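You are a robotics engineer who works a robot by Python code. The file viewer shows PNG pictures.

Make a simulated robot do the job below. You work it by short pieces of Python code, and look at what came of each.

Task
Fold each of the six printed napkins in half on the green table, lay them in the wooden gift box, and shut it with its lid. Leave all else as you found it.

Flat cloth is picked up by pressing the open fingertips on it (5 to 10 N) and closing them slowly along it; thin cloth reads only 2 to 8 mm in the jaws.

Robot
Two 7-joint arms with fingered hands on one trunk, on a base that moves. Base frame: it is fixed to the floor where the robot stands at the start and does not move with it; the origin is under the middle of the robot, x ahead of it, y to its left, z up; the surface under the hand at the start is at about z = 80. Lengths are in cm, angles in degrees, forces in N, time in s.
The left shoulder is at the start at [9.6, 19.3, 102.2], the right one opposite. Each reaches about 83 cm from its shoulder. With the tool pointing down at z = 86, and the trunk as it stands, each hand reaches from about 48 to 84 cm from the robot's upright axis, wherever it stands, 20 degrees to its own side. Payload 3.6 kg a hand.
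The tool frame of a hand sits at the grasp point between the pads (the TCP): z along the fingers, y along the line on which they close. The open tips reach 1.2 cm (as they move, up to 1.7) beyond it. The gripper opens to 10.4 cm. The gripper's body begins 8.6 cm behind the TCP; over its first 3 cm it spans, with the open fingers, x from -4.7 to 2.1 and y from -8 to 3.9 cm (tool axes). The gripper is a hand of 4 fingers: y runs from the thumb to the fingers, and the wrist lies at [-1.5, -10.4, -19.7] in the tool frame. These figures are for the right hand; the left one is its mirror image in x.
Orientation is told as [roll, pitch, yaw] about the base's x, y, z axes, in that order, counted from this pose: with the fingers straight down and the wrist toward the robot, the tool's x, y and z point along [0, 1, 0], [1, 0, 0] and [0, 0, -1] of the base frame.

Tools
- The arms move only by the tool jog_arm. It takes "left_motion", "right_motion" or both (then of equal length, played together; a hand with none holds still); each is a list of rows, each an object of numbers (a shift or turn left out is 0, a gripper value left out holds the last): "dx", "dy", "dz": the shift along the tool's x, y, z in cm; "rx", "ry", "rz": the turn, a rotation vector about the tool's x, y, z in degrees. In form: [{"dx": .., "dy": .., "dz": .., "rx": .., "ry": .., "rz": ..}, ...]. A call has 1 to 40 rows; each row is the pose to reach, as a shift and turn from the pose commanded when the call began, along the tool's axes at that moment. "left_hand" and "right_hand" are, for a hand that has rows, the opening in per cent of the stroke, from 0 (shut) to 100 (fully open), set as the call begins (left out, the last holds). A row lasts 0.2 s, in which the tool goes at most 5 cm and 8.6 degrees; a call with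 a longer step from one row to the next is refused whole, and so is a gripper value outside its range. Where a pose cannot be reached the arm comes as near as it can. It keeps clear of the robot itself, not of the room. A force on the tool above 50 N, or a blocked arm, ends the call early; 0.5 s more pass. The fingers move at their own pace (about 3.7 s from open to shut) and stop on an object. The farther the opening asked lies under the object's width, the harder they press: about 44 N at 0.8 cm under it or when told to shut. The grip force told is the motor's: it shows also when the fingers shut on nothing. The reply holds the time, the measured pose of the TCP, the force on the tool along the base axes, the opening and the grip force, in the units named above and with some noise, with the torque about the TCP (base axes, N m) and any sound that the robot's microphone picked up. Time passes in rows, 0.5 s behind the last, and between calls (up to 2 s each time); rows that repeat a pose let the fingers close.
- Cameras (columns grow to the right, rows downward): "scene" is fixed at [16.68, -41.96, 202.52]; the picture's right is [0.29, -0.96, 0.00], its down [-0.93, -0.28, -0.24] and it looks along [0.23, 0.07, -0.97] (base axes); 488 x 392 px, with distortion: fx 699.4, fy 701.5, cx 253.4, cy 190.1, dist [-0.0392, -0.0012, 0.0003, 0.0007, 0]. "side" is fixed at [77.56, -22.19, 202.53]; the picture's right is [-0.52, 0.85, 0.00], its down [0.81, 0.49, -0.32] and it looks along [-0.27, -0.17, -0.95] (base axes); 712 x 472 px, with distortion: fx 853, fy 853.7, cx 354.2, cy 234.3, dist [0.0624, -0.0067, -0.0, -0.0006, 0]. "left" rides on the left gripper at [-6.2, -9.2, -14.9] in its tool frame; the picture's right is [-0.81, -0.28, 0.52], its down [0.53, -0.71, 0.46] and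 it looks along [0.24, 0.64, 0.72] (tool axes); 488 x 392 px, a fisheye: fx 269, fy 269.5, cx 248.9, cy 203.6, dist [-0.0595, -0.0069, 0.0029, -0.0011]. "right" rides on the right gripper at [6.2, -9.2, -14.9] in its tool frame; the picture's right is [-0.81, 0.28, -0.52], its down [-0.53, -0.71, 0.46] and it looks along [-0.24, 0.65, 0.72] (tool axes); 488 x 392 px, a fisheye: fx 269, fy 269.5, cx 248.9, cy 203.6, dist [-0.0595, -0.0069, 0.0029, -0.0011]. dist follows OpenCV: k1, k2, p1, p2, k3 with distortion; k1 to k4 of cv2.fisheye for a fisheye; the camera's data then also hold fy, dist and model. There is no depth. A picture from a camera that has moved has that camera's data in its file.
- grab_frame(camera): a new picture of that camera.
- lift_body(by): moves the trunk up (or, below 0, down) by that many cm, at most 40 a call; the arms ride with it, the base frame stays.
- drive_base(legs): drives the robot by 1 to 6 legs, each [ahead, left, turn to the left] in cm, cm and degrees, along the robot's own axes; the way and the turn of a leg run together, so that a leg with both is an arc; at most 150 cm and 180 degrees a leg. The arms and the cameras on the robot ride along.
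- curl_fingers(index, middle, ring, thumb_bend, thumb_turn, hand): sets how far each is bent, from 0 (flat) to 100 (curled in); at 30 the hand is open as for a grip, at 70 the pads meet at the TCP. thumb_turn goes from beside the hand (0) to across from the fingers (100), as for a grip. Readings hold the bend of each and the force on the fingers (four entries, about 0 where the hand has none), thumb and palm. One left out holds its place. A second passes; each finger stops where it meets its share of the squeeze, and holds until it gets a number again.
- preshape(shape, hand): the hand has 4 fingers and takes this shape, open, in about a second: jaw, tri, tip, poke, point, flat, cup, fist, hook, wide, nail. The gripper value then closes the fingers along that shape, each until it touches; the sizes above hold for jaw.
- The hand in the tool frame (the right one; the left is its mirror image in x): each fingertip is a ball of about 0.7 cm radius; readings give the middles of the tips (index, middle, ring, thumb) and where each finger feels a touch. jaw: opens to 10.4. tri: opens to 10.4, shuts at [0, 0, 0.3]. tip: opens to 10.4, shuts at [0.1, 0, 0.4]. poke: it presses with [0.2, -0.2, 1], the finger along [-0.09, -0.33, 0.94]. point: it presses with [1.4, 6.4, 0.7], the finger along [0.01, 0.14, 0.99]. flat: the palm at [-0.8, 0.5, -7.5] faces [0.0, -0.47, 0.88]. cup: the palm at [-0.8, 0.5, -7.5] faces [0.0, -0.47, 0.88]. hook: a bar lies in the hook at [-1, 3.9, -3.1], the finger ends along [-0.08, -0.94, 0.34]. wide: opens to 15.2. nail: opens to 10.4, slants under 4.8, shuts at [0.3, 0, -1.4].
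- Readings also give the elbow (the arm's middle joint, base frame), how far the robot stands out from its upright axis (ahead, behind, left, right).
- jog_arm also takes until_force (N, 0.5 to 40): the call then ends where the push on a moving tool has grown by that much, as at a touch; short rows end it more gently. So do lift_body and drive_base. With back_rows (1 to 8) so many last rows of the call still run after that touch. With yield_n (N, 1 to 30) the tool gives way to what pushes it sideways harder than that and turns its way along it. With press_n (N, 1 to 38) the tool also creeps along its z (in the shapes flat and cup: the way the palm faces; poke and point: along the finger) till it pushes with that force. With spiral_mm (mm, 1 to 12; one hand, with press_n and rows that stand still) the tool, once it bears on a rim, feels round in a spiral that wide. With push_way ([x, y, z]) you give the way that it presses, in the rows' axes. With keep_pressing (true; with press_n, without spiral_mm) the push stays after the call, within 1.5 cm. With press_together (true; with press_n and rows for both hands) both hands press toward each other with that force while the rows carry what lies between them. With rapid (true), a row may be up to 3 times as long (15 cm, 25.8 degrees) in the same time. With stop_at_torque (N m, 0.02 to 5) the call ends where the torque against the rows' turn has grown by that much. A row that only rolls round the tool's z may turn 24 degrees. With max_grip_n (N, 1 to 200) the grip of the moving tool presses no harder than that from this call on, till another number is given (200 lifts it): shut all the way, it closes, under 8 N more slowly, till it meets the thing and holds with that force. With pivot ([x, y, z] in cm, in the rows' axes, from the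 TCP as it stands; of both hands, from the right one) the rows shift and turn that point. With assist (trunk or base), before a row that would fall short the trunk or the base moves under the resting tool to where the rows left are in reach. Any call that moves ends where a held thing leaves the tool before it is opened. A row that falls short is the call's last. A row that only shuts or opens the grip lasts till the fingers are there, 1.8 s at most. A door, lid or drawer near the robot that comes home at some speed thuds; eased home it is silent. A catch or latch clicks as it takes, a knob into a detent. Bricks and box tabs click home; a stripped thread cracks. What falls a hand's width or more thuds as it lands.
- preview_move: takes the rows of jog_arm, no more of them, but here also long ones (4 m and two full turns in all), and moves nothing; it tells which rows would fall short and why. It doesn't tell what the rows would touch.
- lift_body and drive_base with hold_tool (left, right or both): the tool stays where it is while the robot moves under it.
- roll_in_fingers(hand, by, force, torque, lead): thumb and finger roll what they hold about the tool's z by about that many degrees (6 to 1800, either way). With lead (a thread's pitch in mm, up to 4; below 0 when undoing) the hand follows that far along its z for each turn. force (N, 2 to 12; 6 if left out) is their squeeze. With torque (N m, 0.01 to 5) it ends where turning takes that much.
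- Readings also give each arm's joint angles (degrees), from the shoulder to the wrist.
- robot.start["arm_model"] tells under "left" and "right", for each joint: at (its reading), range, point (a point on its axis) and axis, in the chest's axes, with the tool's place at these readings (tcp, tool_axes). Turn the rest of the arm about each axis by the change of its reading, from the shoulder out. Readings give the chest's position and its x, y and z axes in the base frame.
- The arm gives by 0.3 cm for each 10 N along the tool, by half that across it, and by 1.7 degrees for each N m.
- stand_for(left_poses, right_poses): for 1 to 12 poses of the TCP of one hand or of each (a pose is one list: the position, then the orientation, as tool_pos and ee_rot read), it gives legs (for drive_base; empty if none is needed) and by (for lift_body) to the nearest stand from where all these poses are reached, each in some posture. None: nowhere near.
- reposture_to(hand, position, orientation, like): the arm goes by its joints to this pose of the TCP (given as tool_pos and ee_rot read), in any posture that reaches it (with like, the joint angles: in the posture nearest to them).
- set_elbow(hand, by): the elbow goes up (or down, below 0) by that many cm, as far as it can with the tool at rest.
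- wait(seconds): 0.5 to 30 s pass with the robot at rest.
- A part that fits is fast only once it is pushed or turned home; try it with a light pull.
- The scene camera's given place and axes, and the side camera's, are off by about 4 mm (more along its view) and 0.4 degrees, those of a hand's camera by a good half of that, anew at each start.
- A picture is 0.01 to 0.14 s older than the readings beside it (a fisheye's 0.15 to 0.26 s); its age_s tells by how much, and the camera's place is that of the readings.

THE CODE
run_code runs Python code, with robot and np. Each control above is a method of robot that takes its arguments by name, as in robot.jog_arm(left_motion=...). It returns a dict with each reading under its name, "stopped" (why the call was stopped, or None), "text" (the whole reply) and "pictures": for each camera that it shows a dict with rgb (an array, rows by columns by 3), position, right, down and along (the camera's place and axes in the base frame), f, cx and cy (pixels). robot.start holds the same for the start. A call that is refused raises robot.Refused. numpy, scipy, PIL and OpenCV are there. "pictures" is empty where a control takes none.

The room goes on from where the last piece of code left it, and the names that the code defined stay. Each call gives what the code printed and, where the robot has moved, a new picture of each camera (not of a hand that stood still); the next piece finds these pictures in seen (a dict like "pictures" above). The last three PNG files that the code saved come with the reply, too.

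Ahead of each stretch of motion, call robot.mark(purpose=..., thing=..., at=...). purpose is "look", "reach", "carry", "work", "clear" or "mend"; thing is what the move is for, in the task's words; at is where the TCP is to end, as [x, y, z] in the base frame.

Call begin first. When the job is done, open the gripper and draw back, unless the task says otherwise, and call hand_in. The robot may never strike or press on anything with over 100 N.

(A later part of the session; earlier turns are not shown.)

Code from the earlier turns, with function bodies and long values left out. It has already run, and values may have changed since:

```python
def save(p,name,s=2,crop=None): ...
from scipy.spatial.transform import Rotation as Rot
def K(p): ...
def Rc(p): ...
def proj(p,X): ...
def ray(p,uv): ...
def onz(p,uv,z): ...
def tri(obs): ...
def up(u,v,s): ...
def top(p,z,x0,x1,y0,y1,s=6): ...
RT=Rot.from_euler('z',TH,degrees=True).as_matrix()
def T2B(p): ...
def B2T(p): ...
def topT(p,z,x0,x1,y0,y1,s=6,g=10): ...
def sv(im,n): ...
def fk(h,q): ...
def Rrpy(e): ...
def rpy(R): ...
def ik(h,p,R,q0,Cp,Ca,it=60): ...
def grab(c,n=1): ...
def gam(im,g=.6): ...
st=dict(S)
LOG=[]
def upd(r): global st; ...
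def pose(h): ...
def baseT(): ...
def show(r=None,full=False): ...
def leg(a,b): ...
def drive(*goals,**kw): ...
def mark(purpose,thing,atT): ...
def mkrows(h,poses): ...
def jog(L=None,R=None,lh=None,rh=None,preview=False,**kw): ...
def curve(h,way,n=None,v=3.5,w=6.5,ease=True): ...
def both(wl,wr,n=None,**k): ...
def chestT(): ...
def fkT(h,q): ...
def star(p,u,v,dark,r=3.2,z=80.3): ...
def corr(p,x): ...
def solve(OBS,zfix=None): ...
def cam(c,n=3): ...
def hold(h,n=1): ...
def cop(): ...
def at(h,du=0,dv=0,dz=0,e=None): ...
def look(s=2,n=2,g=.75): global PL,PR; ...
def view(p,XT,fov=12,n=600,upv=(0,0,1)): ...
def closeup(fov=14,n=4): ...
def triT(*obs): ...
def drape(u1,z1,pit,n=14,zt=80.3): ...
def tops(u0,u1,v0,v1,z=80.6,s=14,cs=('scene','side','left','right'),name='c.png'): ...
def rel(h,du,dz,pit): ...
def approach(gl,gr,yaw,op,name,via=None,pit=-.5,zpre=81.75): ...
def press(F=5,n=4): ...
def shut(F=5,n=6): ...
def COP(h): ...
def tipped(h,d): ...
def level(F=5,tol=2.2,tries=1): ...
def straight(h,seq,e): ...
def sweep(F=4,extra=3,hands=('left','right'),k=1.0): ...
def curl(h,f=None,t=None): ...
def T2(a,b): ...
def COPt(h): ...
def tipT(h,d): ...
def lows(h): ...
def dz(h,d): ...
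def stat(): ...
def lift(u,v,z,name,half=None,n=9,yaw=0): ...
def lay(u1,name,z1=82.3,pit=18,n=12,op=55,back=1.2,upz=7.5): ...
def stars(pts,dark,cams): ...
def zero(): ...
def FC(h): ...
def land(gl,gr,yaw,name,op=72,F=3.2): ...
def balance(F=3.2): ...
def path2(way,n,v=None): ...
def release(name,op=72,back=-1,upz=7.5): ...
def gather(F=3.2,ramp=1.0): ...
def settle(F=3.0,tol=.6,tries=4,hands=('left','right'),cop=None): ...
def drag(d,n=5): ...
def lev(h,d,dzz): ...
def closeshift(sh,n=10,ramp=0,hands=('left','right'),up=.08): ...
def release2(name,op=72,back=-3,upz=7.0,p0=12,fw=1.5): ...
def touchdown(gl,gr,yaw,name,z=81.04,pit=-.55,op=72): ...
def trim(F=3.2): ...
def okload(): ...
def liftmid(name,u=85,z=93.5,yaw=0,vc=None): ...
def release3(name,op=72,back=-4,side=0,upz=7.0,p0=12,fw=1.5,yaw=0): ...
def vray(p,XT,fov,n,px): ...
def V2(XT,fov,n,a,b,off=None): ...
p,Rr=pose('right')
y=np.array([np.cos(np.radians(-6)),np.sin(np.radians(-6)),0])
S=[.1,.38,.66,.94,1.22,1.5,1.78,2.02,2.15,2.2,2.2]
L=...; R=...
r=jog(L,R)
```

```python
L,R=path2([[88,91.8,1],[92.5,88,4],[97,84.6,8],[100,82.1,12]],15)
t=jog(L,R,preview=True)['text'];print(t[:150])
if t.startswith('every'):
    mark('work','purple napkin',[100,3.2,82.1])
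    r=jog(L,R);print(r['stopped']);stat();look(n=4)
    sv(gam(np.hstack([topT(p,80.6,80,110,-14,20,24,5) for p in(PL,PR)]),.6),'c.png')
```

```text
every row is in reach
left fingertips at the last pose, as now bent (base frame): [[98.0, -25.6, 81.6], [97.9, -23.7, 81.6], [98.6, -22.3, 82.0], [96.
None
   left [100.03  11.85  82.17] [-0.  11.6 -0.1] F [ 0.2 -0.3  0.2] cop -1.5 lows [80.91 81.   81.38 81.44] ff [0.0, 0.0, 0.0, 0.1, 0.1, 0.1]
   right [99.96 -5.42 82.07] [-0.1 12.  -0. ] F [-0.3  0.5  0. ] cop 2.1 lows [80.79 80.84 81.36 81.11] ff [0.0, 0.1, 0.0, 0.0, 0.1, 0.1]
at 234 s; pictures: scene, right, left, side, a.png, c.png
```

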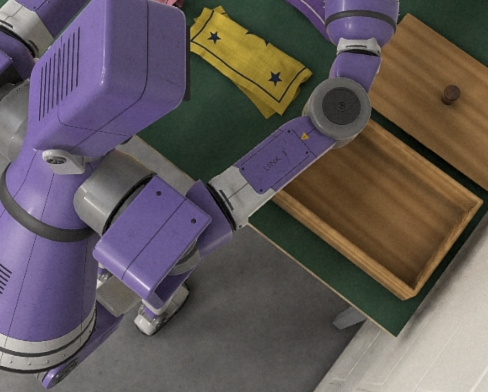

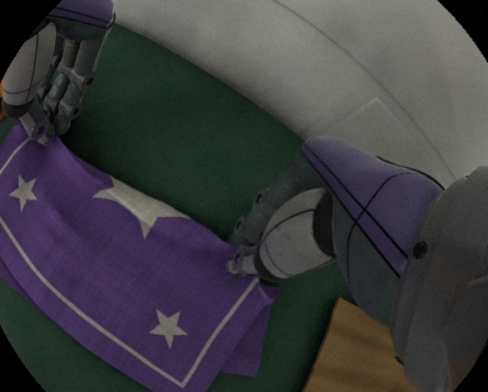

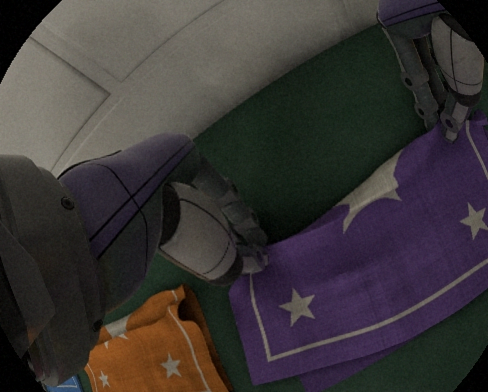

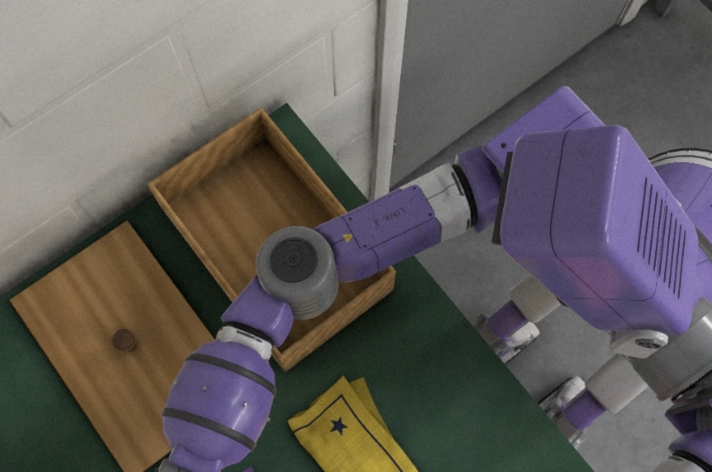

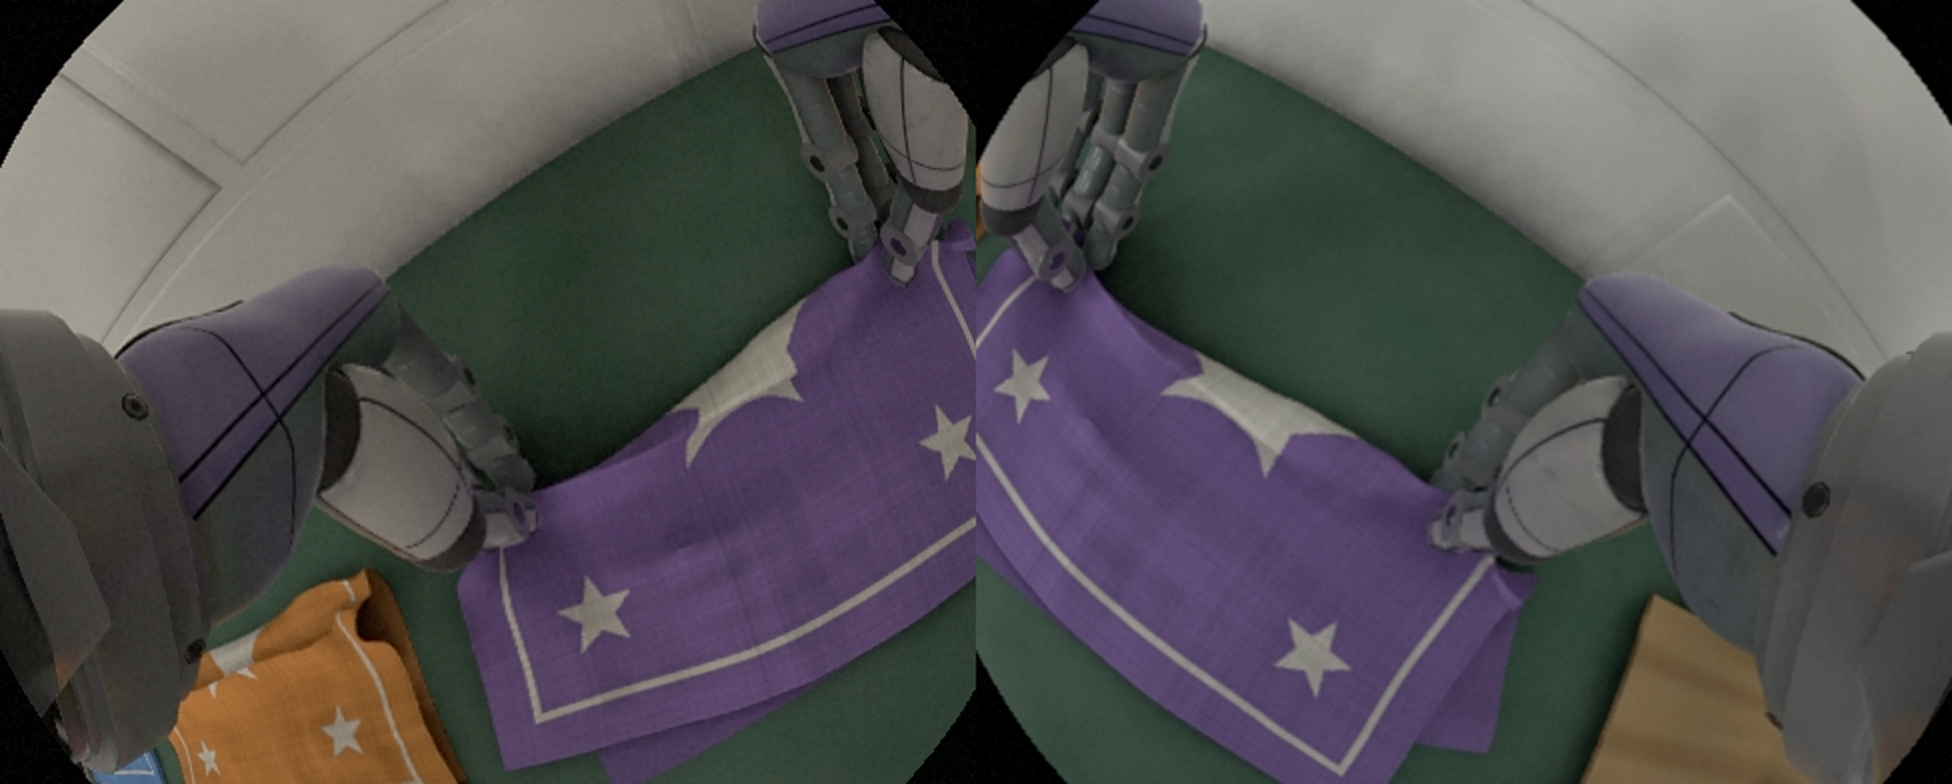

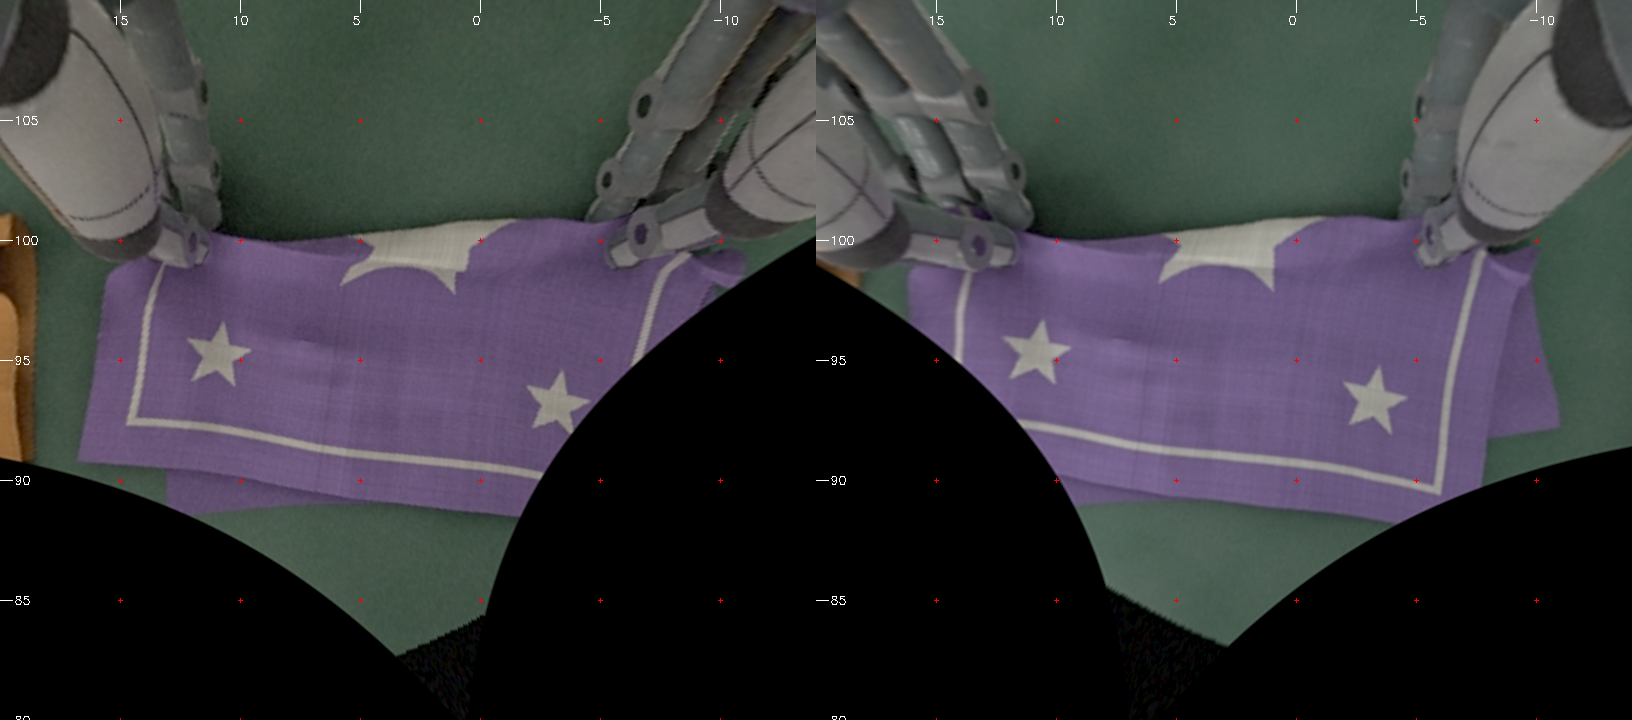

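```python
def fpose(h,C,e,low,op=30,tip=None):
    R=Rrpy(e);t=np.array(tip if tip is not None else [-.6 if h=='left' else .6,.7+.052*op,.45])
    return np.r_[np.array([C[0],C[1],low+.7])-R@t,e]
mark('mend','purple napkin',fpose('left',(91.7,15.6),[5,16,-7],80.1)[:3])
p=pose('left')[0]
g=fpose('left',(91.7,15.6),[5,16,-7],80.75)
L=[(p+[.05,0,0],Rrpy([0,11.5,0])),(p+[.15,0,.1],Rrpy([0,11.5,0])),(p+[.3,0,.5],Rrpy([0,11.5,0])),(p+[.5,0,1.8],Rrpy([0,12,0])),(p+[.2,.2,3.4],Rrpy([.5,12.5,-.5])),(p+[-2,1,4.2],Rrpy([1.5,13.5,-2])),(p+[-5.2,2.3,4.0],Rrpy([3,14.5,-4])),(g[:3]+[1.9,-.7,2.3],Rrpy([4.3,15.5,-6])),(g[:3]+[.4,-.15,.9],Rrpy([5,16,-7])),(g[:3],Rrpy(g[3:]))]
print(jog(L,None,preview=True)['text'][:100])
r=jog(L,None,lh=30,max_grip_n=10);print(r['stopped'],st['left_fingertips']);stat();look(n=4)
sv(gam(np.hstack([topT(p,80.4,76,106,-14,22,22,5) for p in(PL,PR)]),.6),'c.png')
```

```text
every row is in reach
left fingertips at the last pose, as now bent (base frame): [[89.9, -17.6, 82.
None [[-0.6, 2.31, 0.37], [1.14, 2.28, 0.37], [2.64, 2.4, -0.01], [0.0, -2.48, 0.28]]
   left [89.76 16.36 82.58] [ 5.2 16.2 -6.7] F [-0.3 -0.1  0.2] cop 2.0 lows [80.83 80.99 81.45 82.3 ] ff [0.0, 0.1, 0.0, 0.1, 0.1, 0.1]
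   right [99.97 -5.4  82.05] [-0.1 11.9 -0.1] F [-0.1  0.6 -0.3] cop 2.0 lows [80.77 80.82 81.34 81.09] ff [0.0, 0.0, 0.0, 0.0, 0.1, 0.0]
at 236 s; pictures: scene, left, side, a.png, c.png
```

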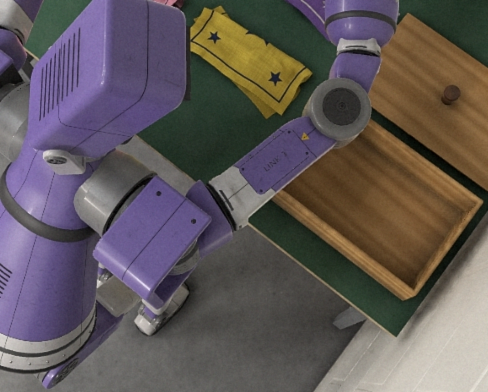

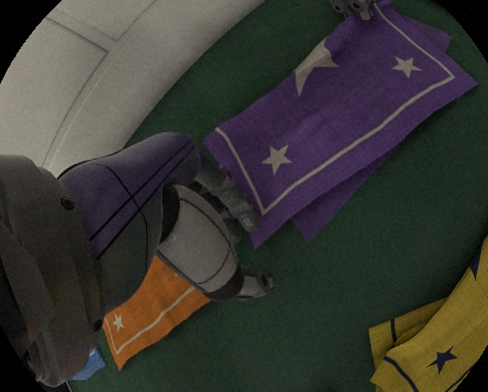

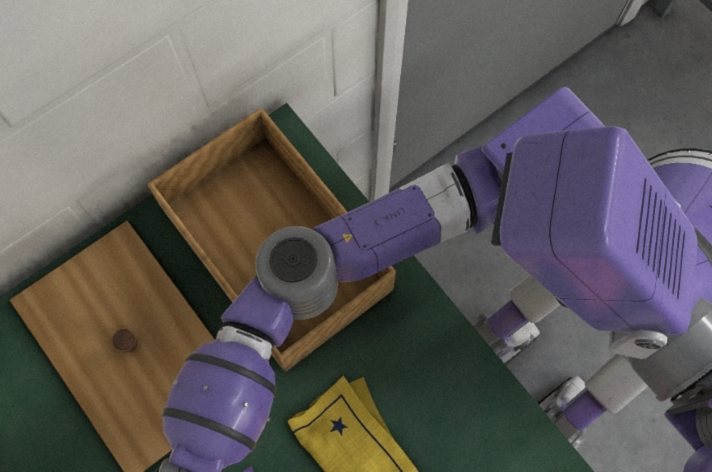

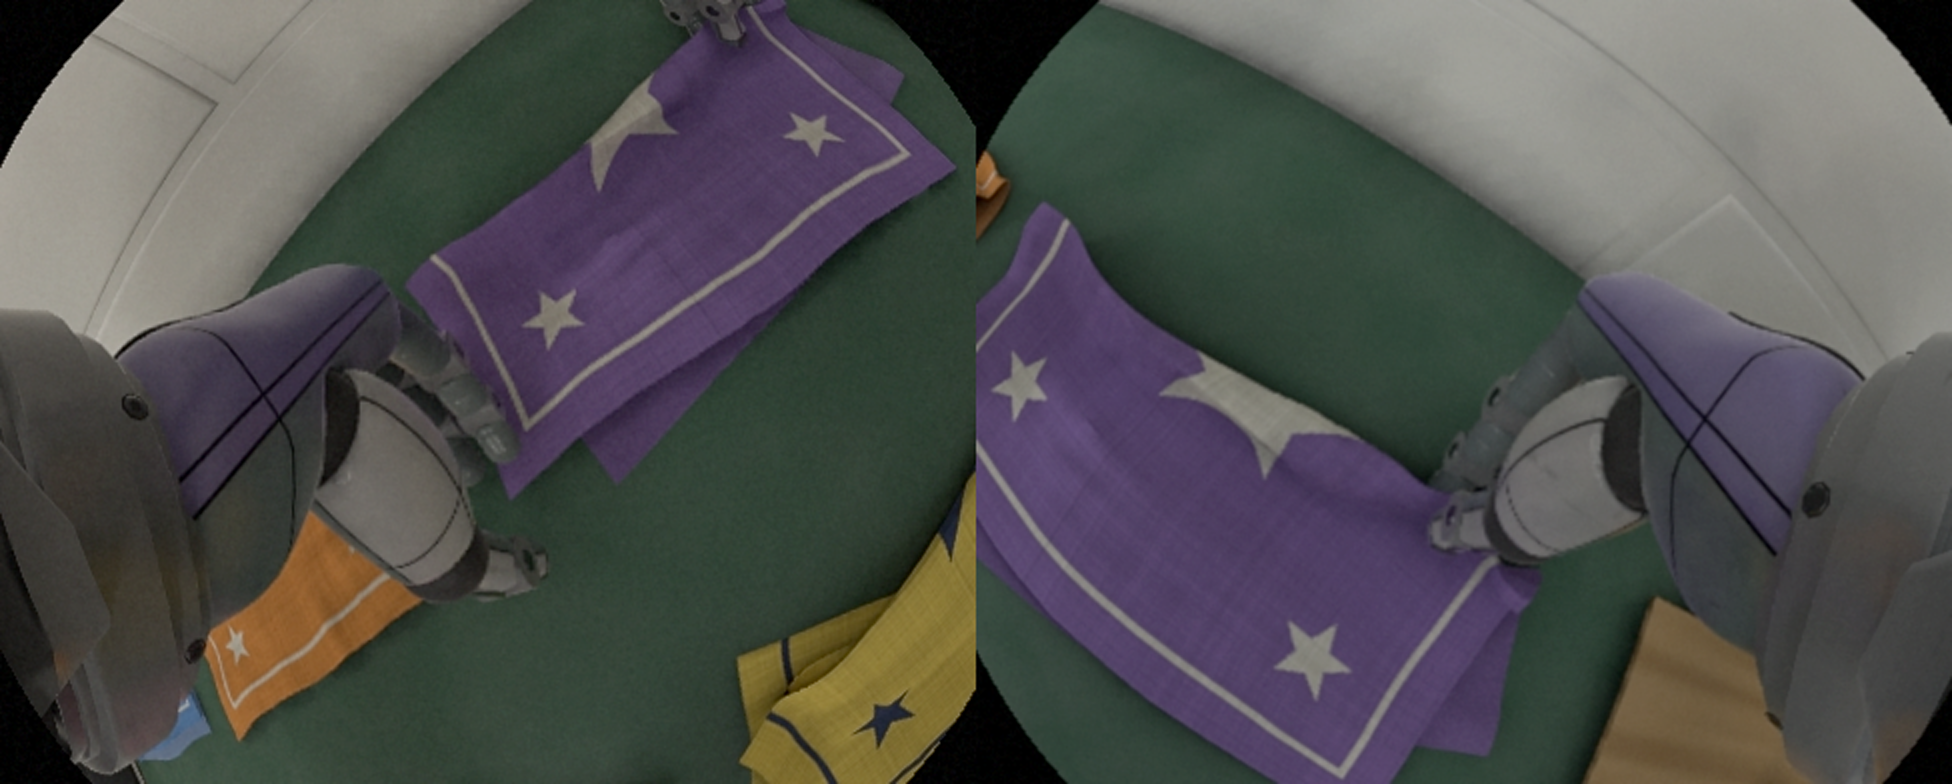

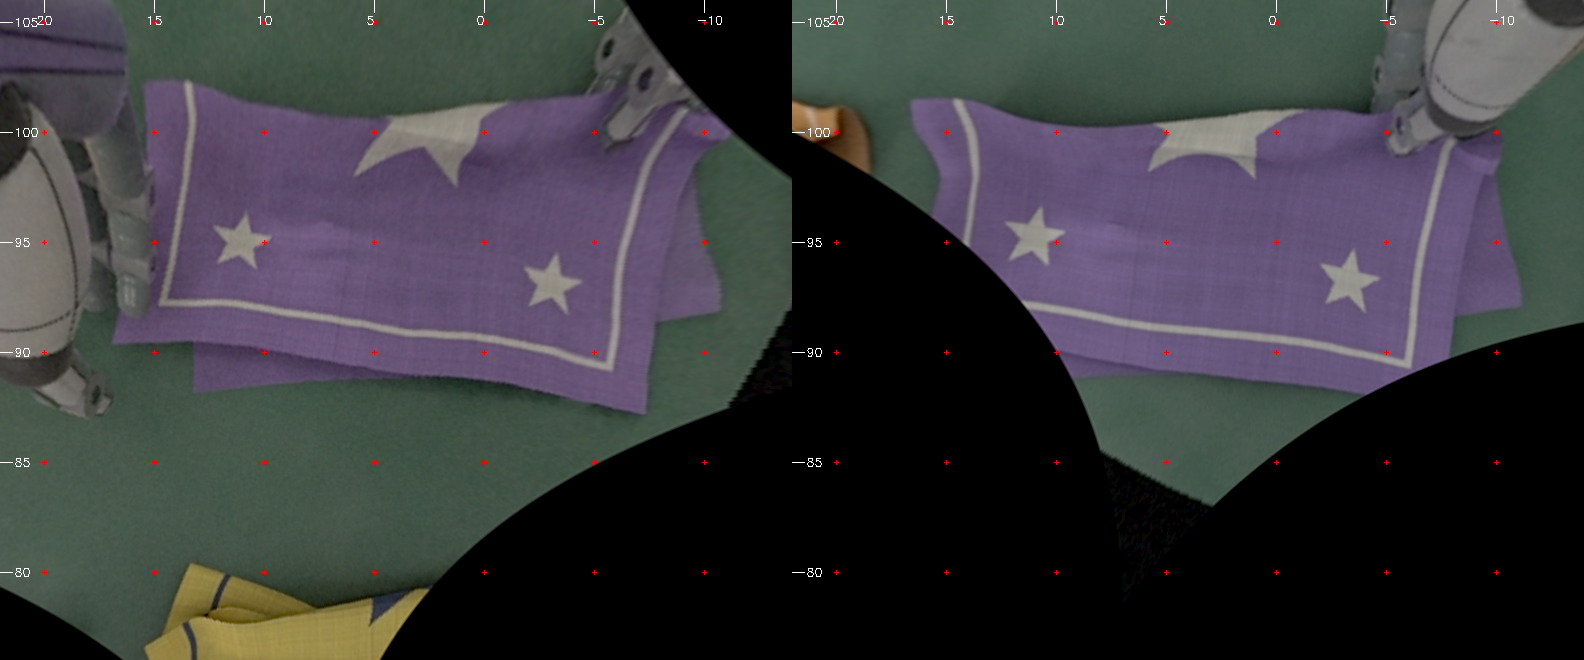

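```python
zero()
tip=st['left_fingertips'][0];P=np.array([99.7,-5.5]);rel0=np.array([91.7,15.6])-P
def arcp(a,low=80.03):
    c,s=np.cos(np.radians(a)),np.sin(np.radians(a));C=P+np.array([[c,-s],[s,c]])@rel0
    g=fpose('left',C,[5,16,-7+a*.8],low,tip=tip);return (g[:3],Rrpy(g[3:]))
mark('mend','purple napkin',arcp(15)[0])
r=jog([arcp(0,80.3),arcp(0,80.03)],None);print(r['stopped'],FC('left'),lows('left'))
F=FC('left')[0]
if 1.2<F<5:
    d=pose('left')[0][2]-arcp(0)[0][2]
    r=jog([(arcp(a)[0]+[0,0,d],arcp(a)[1]) for a in(.6,2,4.2,6.6,9,11.4,13.3,14.6,15)],None);print(r['stopped'],FC('left'),lows('left'))
look(n=4)
sv(gam(np.hstack([topT(p,80.4,76,106,-14,22,22,5) for p in(PL,PR)]),.6),'c.png')
```

```text
None (2.7, 0.4) [80.2  80.32 80.77 81.6 ]
None (2.2, 1.1) [80.1  80.27 80.73 81.6 ]
at 239 s; pictures: scene, left, side, a.png, c.png
```

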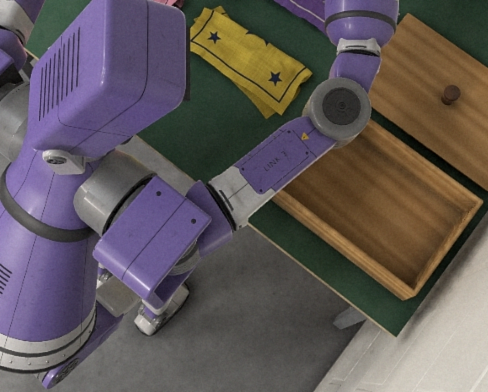

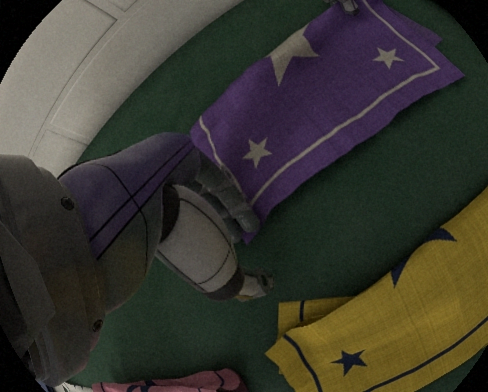

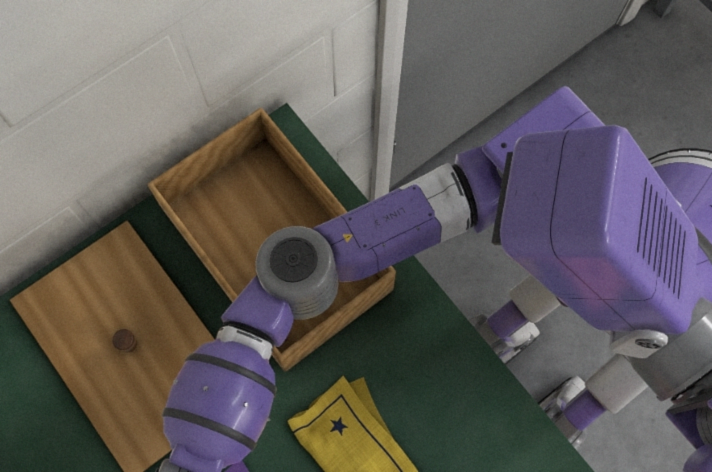

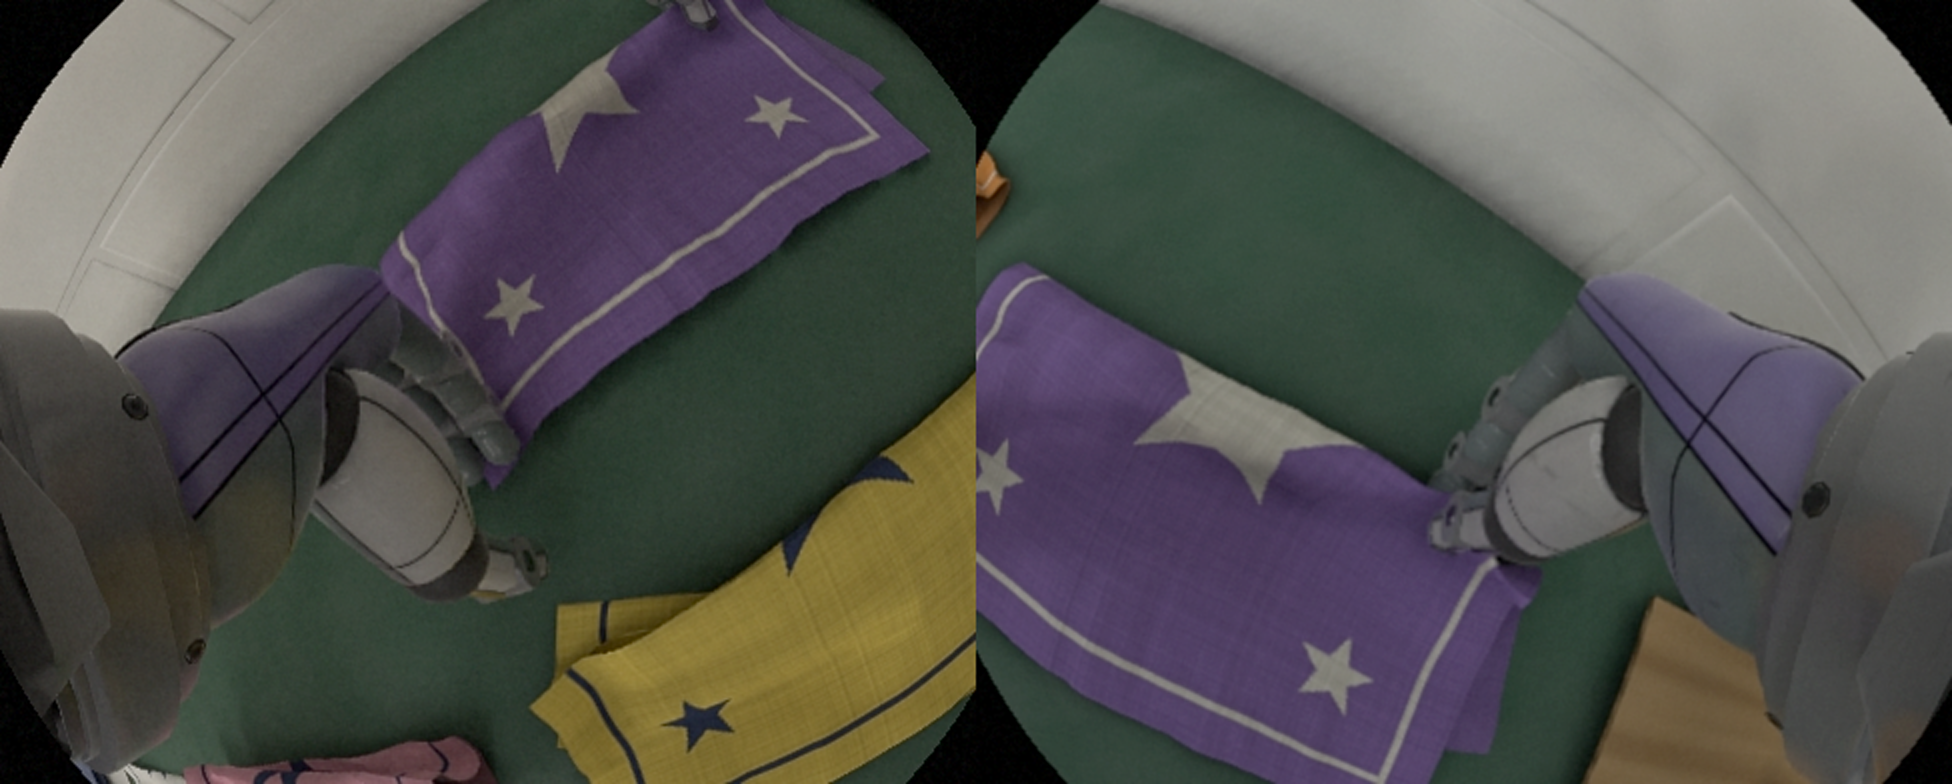

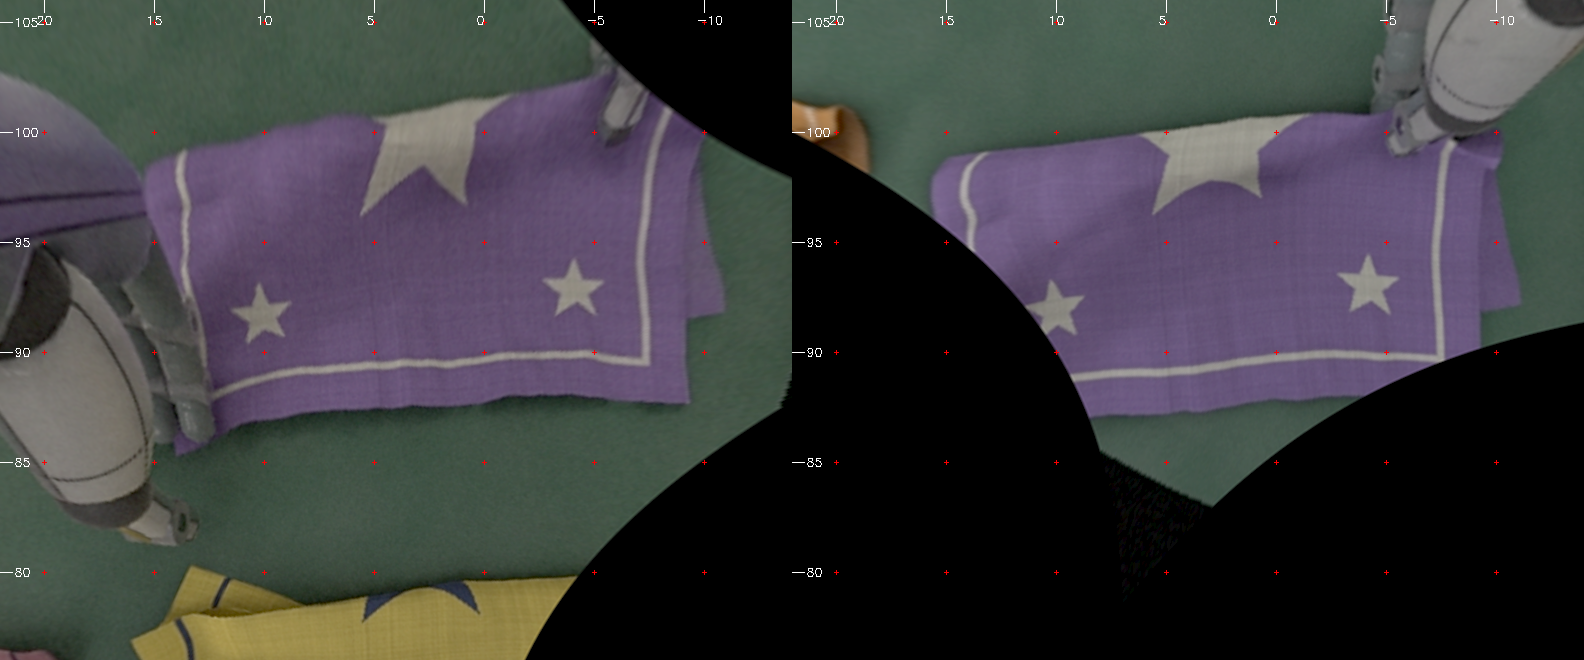

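```python
pl,Rl=pose('left');pr,Rr=pose('right')
mark('work','purple napkin',pr+[4.6,0,0])
seq=[(.25,0,11),(.9,-.03,9),(1.6,-.07,7),(2.3,-.1,5),(3.0,-.15,3),(3.7,-.2,1.5),(4.3,-.2,.5),(4.6,-.1,0),(4.7,.8,0),(4.3,3,0),(2.5,5.6,0),(.2,6.7,0),(-1.2,7,0)]
R=[(pr+[a,0,b],Rrpy([0,c,0])) for a,b,c in seq]
t=np.r_[np.zeros(0),np.linspace(0,1,len(seq)+1)[1:]];s=t-.5*np.sin(2*np.pi*t)/(2*np.pi)
e0=rpy(Rl);zz=np.minimum(1,t*2.2);zz=zz*zz*(3-2*zz)
L=[(pl+np.array([(92-pl[0])*max(0,(x-.12)/.88),(14-pl[1])*x,(89-pl[2])*z]),Rrpy(e0*(1-x))) for x,z in zip(s,zz)]
tx=jog(L,R,preview=True)['text'];print(tx[:300])
if tx.startswith('every'):
    r=jog(L,R,lh=45,rh=45,max_grip_n=10);print(r['stopped']);stat();look(n=4)
    sv(gam(np.hstack([topT(p,80.4,76,108,-14,22,22,5) for p in(PL,PR)]),.6),'c.png')
```

```text
every row is in reach
left fingertips at the last pose, as now bent (base frame): [[92.8, -21.1, 88.5], [93.4, -19.7, 88.5], [94.1, -18.2, 88.9], [88.7, -19.0, 88.6]]
right fingertips at the last pose, as now bent (base frame): [[91.1, -40.1, 88.6], [90.1, -41.6, 88.6], [89.3, -43.0, 89.1], [89.7, -
None
   left [92.01 14.05 88.94] [ 0.   0.1 -0. ] F [ 0.1  0.4 -0.1] cop -0.2 lows [87.82 87.8  88.18 87.9 ] ff [0.1, 0.1, 0.0, 0.0, 0.0, 0.0]
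   right [98.84 -5.43 89.12] [-0.2  0.2 -0.1] F [ 0.3  0.1 -0.1] cop -1.4 lows [88.   88.   88.46 88.13] ff [0.0, 0.0, 0.0, 0.0, 0.0, 0.1]
at 242 s; pictures: scene, right, left, side, a.png, c.png
```

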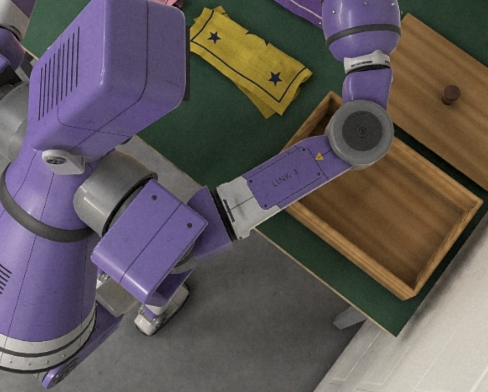

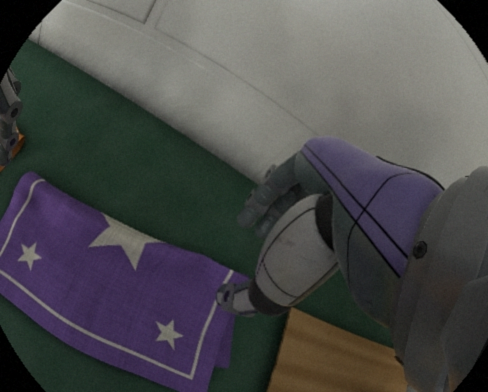

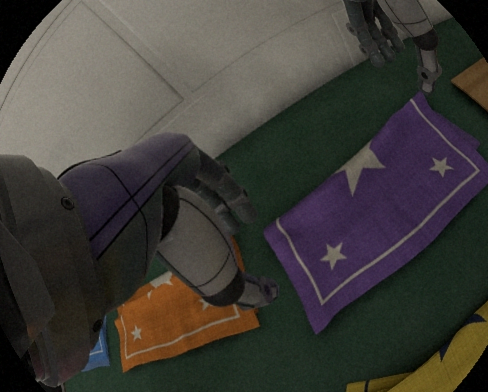

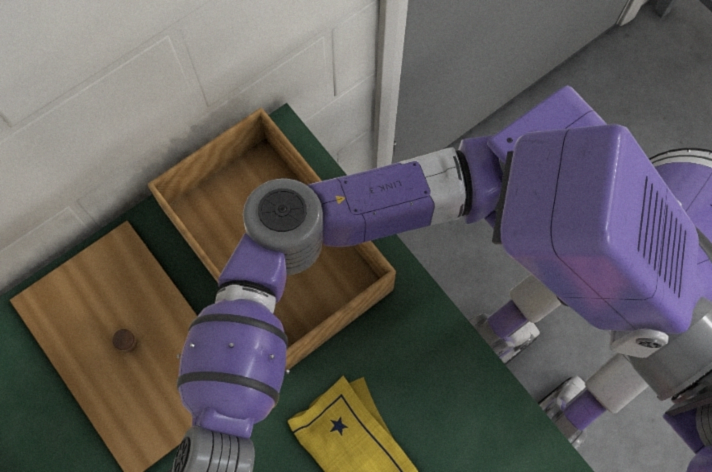

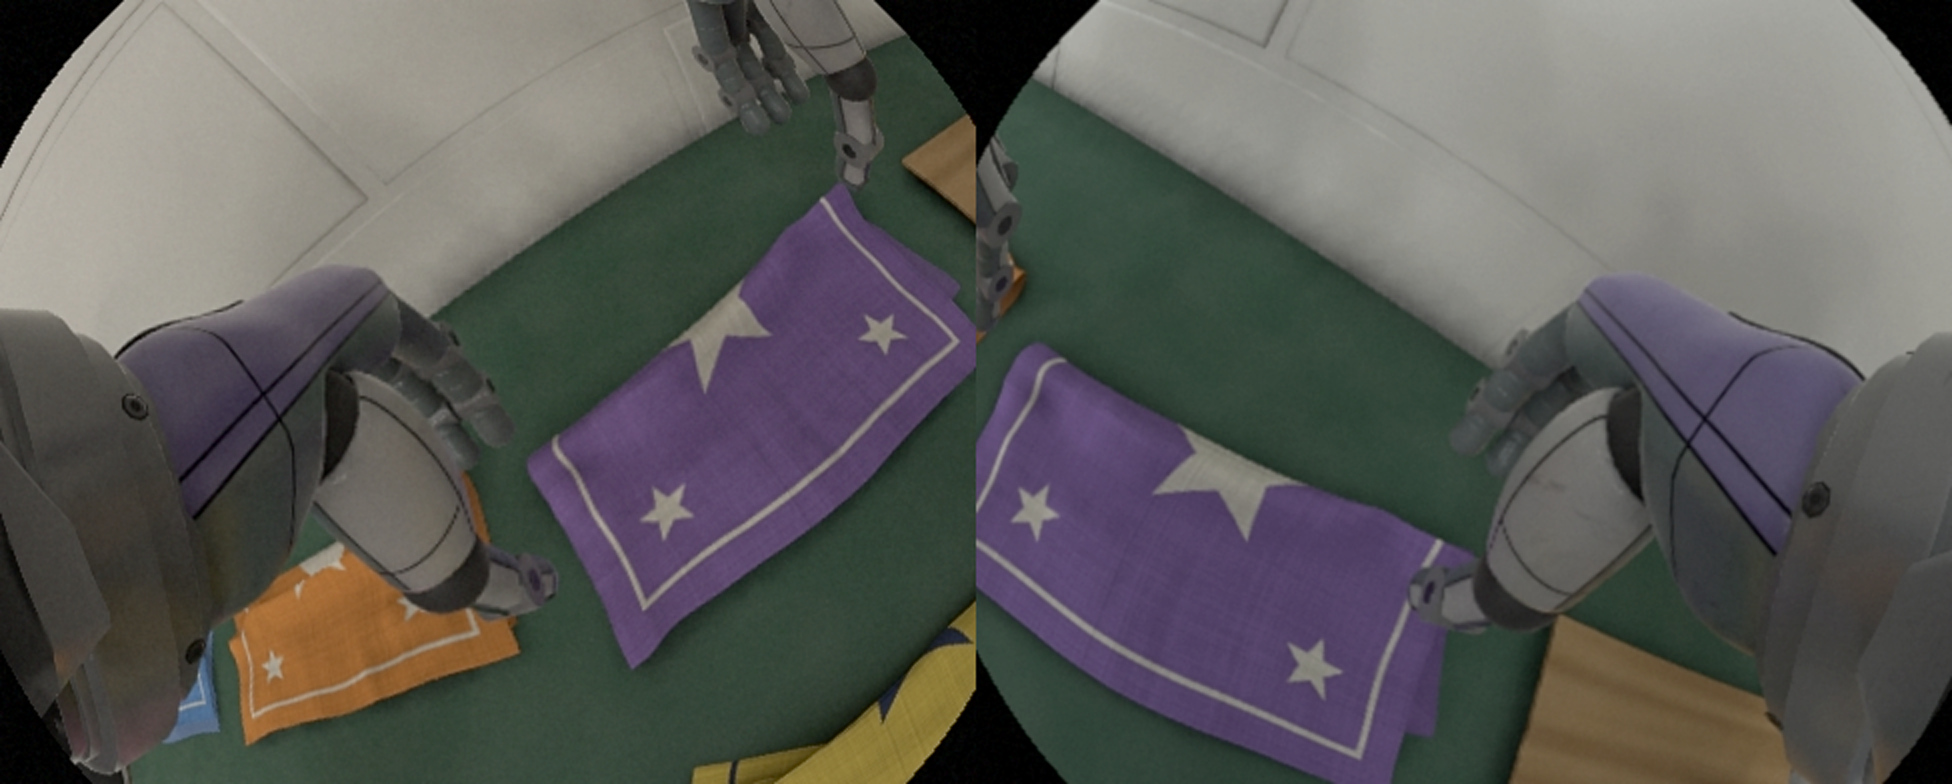

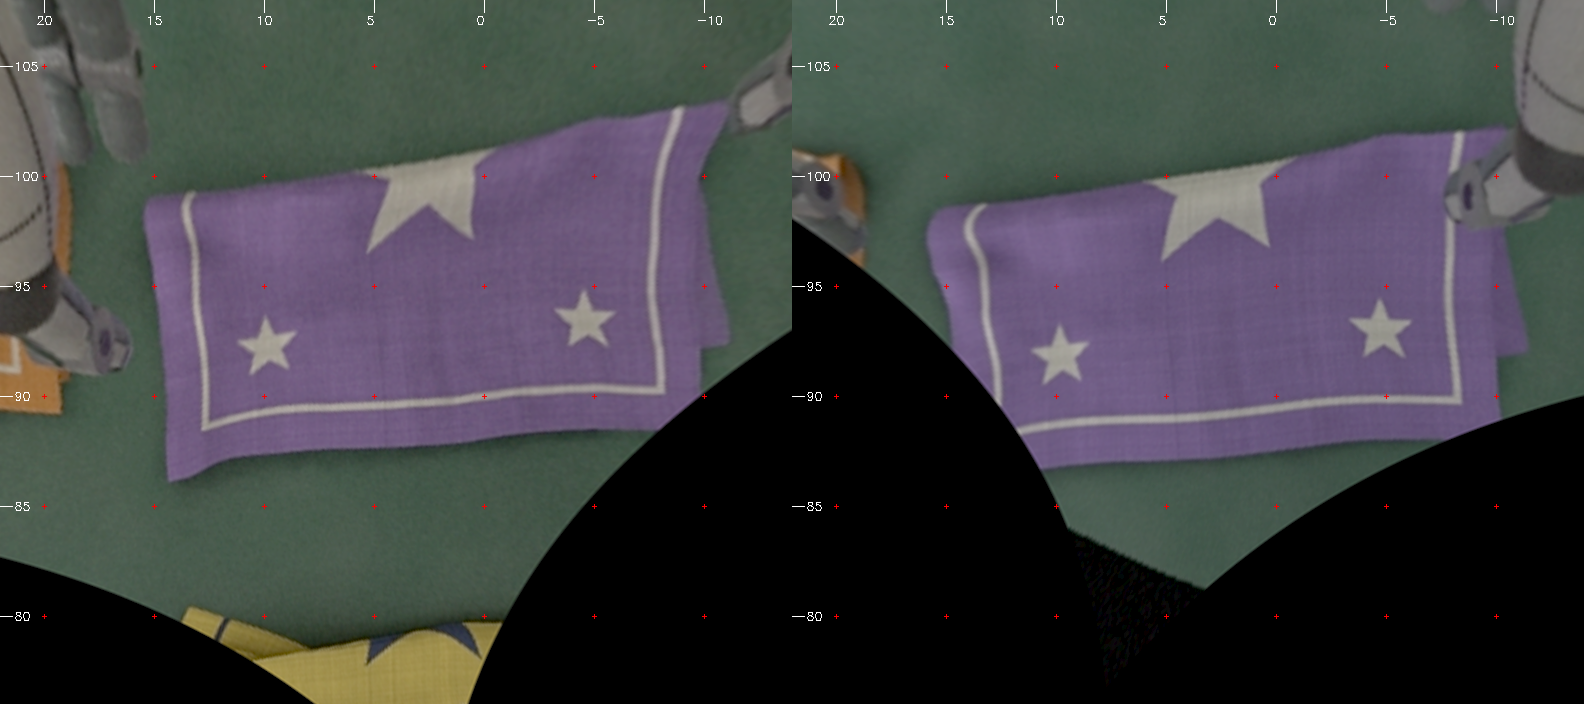

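```python
for nm,a,b in [('line crease L',(556,438),(1062,362)),('line crease R',(824,199),(1440,541)),('star L low',(706,392),(1152,494)),('star R low',(771,337),(1249,541)),('star arm L',(672,347),(1181,425))]:
    print(nm,T2(a,b))
S1=cam('scene',12);S2=cam('side',12)
sv(gam(np.hstack([topT(p,80.5,62,86,-14,22,26,5) for p in(S1,S2)]),.7),'c.png')
import glob;print(sorted(glob.glob('/workdir/runs/start0/*'))[-12:])
```

```text
line crease L (array([98.3, 13. , 81.3]), [array([1.5, 0.5]), array([-0.2, -1.7])])
line crease R (array([100.9,  -7.5,  82.5]), [array([0.9, 0.1]), array([-0.4, -1.1])])
star L low (array([96.1,  5.2, 80.9]), [array([1.4, 0.3]), array([-0.4, -1.6])])
star R low (array([97.1,  0.4, 80. ]), [array([1.8, 0.3]), array([-0.7, -2.2])])
star arm L (array([99.2,  5.5, 81.6]), [array([-1. , -0.3]), array([0.2, 1.2])])
['/workdir/runs/start0/a.png', '/workdir/runs/start0/b.png', '/workdir/runs/start0/c.png', '/workdir/runs/start0/d.png', '/workdir/runs/start0/now.json', '/workdir/runs/start0/pics', '/workdir/runs/start0/printed.txt']
at 242 s; pictures: c.png
```

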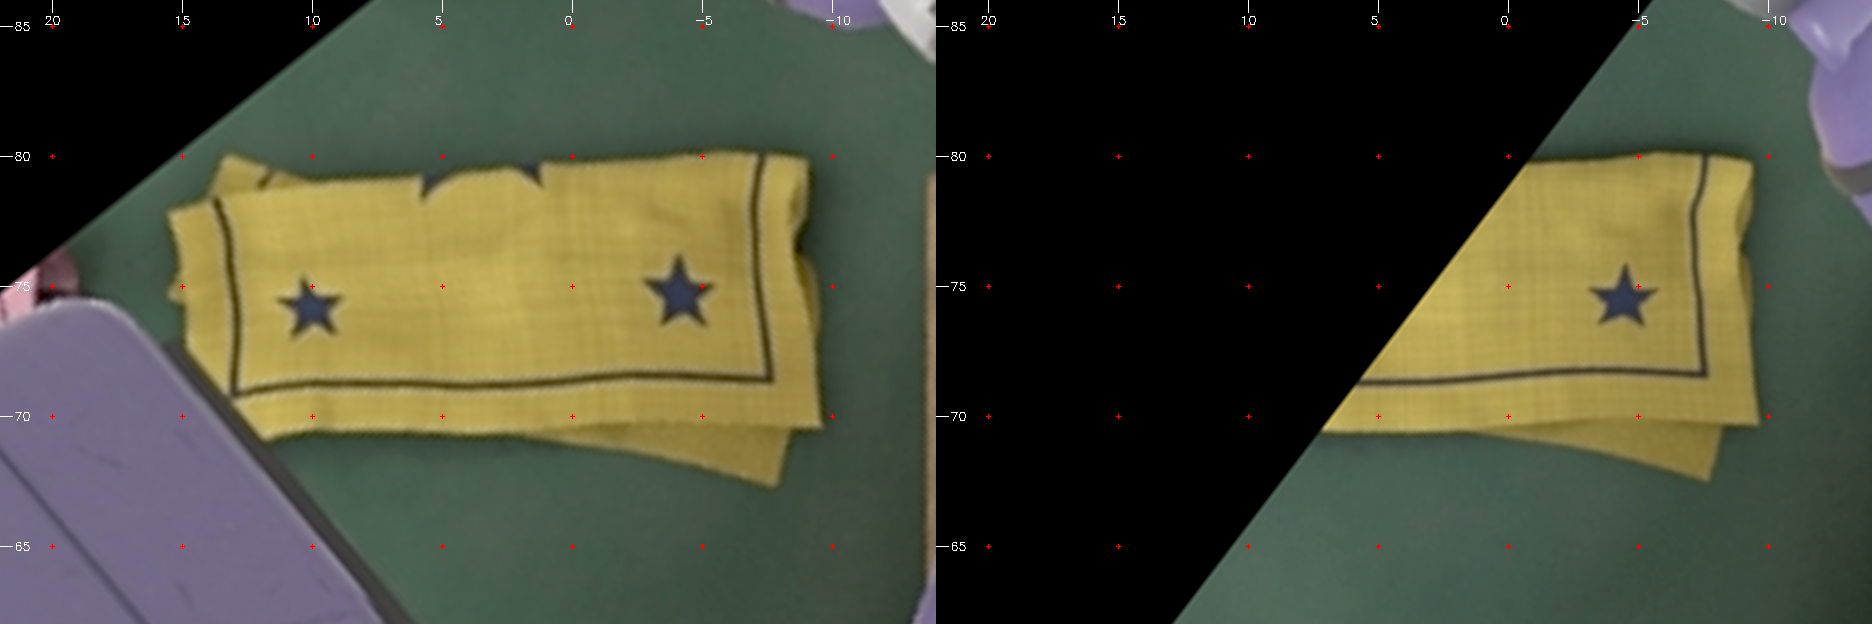

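```python
def chest_at(b,dzc=0,ref=None):
    Cp,Ca=chestT();b0=baseT()
    Rz=Rot.from_euler('z',b[2]-b0[2],degrees=True).as_matrix()
    return np.r_[b[:2],dzc]+Rz@(Cp-np.r_[b0[:2],0]),Rz@Ca
# how well does my least-motion IK predict the arm's own choice?
idx=[i for i,l in enumerate(LOG) if 'right_joint angles' in l and l['clock']>186]
for i,j in zip(idx[:-1],idx[1:]):
    a,b=LOG[i],LOG[j]
    if np.linalg.norm(np.array(a['right_tool_pos'])-b['right_tool_pos'])<6 or np.linalg.norm(np.array(a['robot x, y, heading'][:2])-b['robot x, y, heading'][:2])>2: continue
    Cp=B2T(b['chest position']);Ca=RT.T@np.array(b['chest axes']).T;q=np.array(a['right_joint angles'])
    pa,pb=B2T(a['right_tool_pos']),B2T(b['right_tool_pos']);ea,eb=np.array(a['right_ee_rot']),np.array(b['right_ee_rot'])
    for t in np.linspace(0,1,11)[1:]: q,e,pts=ik('right',pa+(pb-pa)*t,RT.T@Rrpy(ea+(eb-ea)*t),q,Cp,Ca)
    print(b['clock'],'pred',pts[3].round(1),'true',B2T(b['right_elbow']).round(1),(q-np.array(b['right_joint angles'])).round())
show()
```

```text
189.4 pred [ 67.2  28.2 104.6] true [ 67.1  28.2 104.8] [-1.  0.  1.  0. -0. -0. -0.]
194.3 pred [ 66.8  -1.7 101. ] true [ 66.9  -1.6 100.9] [ 0. -0. -0.  0.  0.  0.  0.]
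200.9 pred [ 64.7  -6.  107.1] true [ 64.7  -5.9 107.1] [ 0.  0. -0.  0.  0. -0.  0.]
204.4 pred [ 68.6   5.8 102. ] true [ 68.6   5.9 101.9] [ 0.  0. -1.  0.  0.  0.  0.]
207.1 pred [ 64.9  -6.3 104.1] true [ 64.9  -6.3 104.2] [-0. -0.  1.  0. -0. -0. -0.]
211.2 pred [ 64.5 -28.6 100.6] true [ 64.6 -28.7 100.5] [ 0.  0. -0.  0.  0.  0.  0.]
229.4 pred [ 62.  -32.1 105.5] true [ 62.  -32.1 105.7] [-1. -0.  1. -0. -0. -0. -0.]
233.9 pred [ 68.1 -20.  101.6] true [ 68.1 -20.  101.6] [-0. -0.  0. -0. -0. -0. -0.]
242.2 pred [ 66.4 -25.  104.2] true [ 66.4 -25.  104.4] [-1. -0.  1.  0. -1. -1. -0.]
t 242.2 stopped: None base [27.9  6.4  0.2] chest [ 36.    6.6 103.5] out [77.0, 29.0, 40.0, 39.0]
  left [92.01 14.05 88.94] [ 0.   0.1 -0. ] F [ 0.1  0.4 -0.1] open 4.7 grip 0.0 elb [ 66.  39. 103.] q [127  30 -79  93  58 -84  61]
  right [98.84 -5.43 89.12] [-0.2  0.2 -0.1] F [ 0.3  0.1 -0.1] open 4.61 grip 0.1 elb [ 66. -25. 104.] q [130  28 -83  74  64 -73  47]
at 242 s; pictures: none, as the robot has not moved
```

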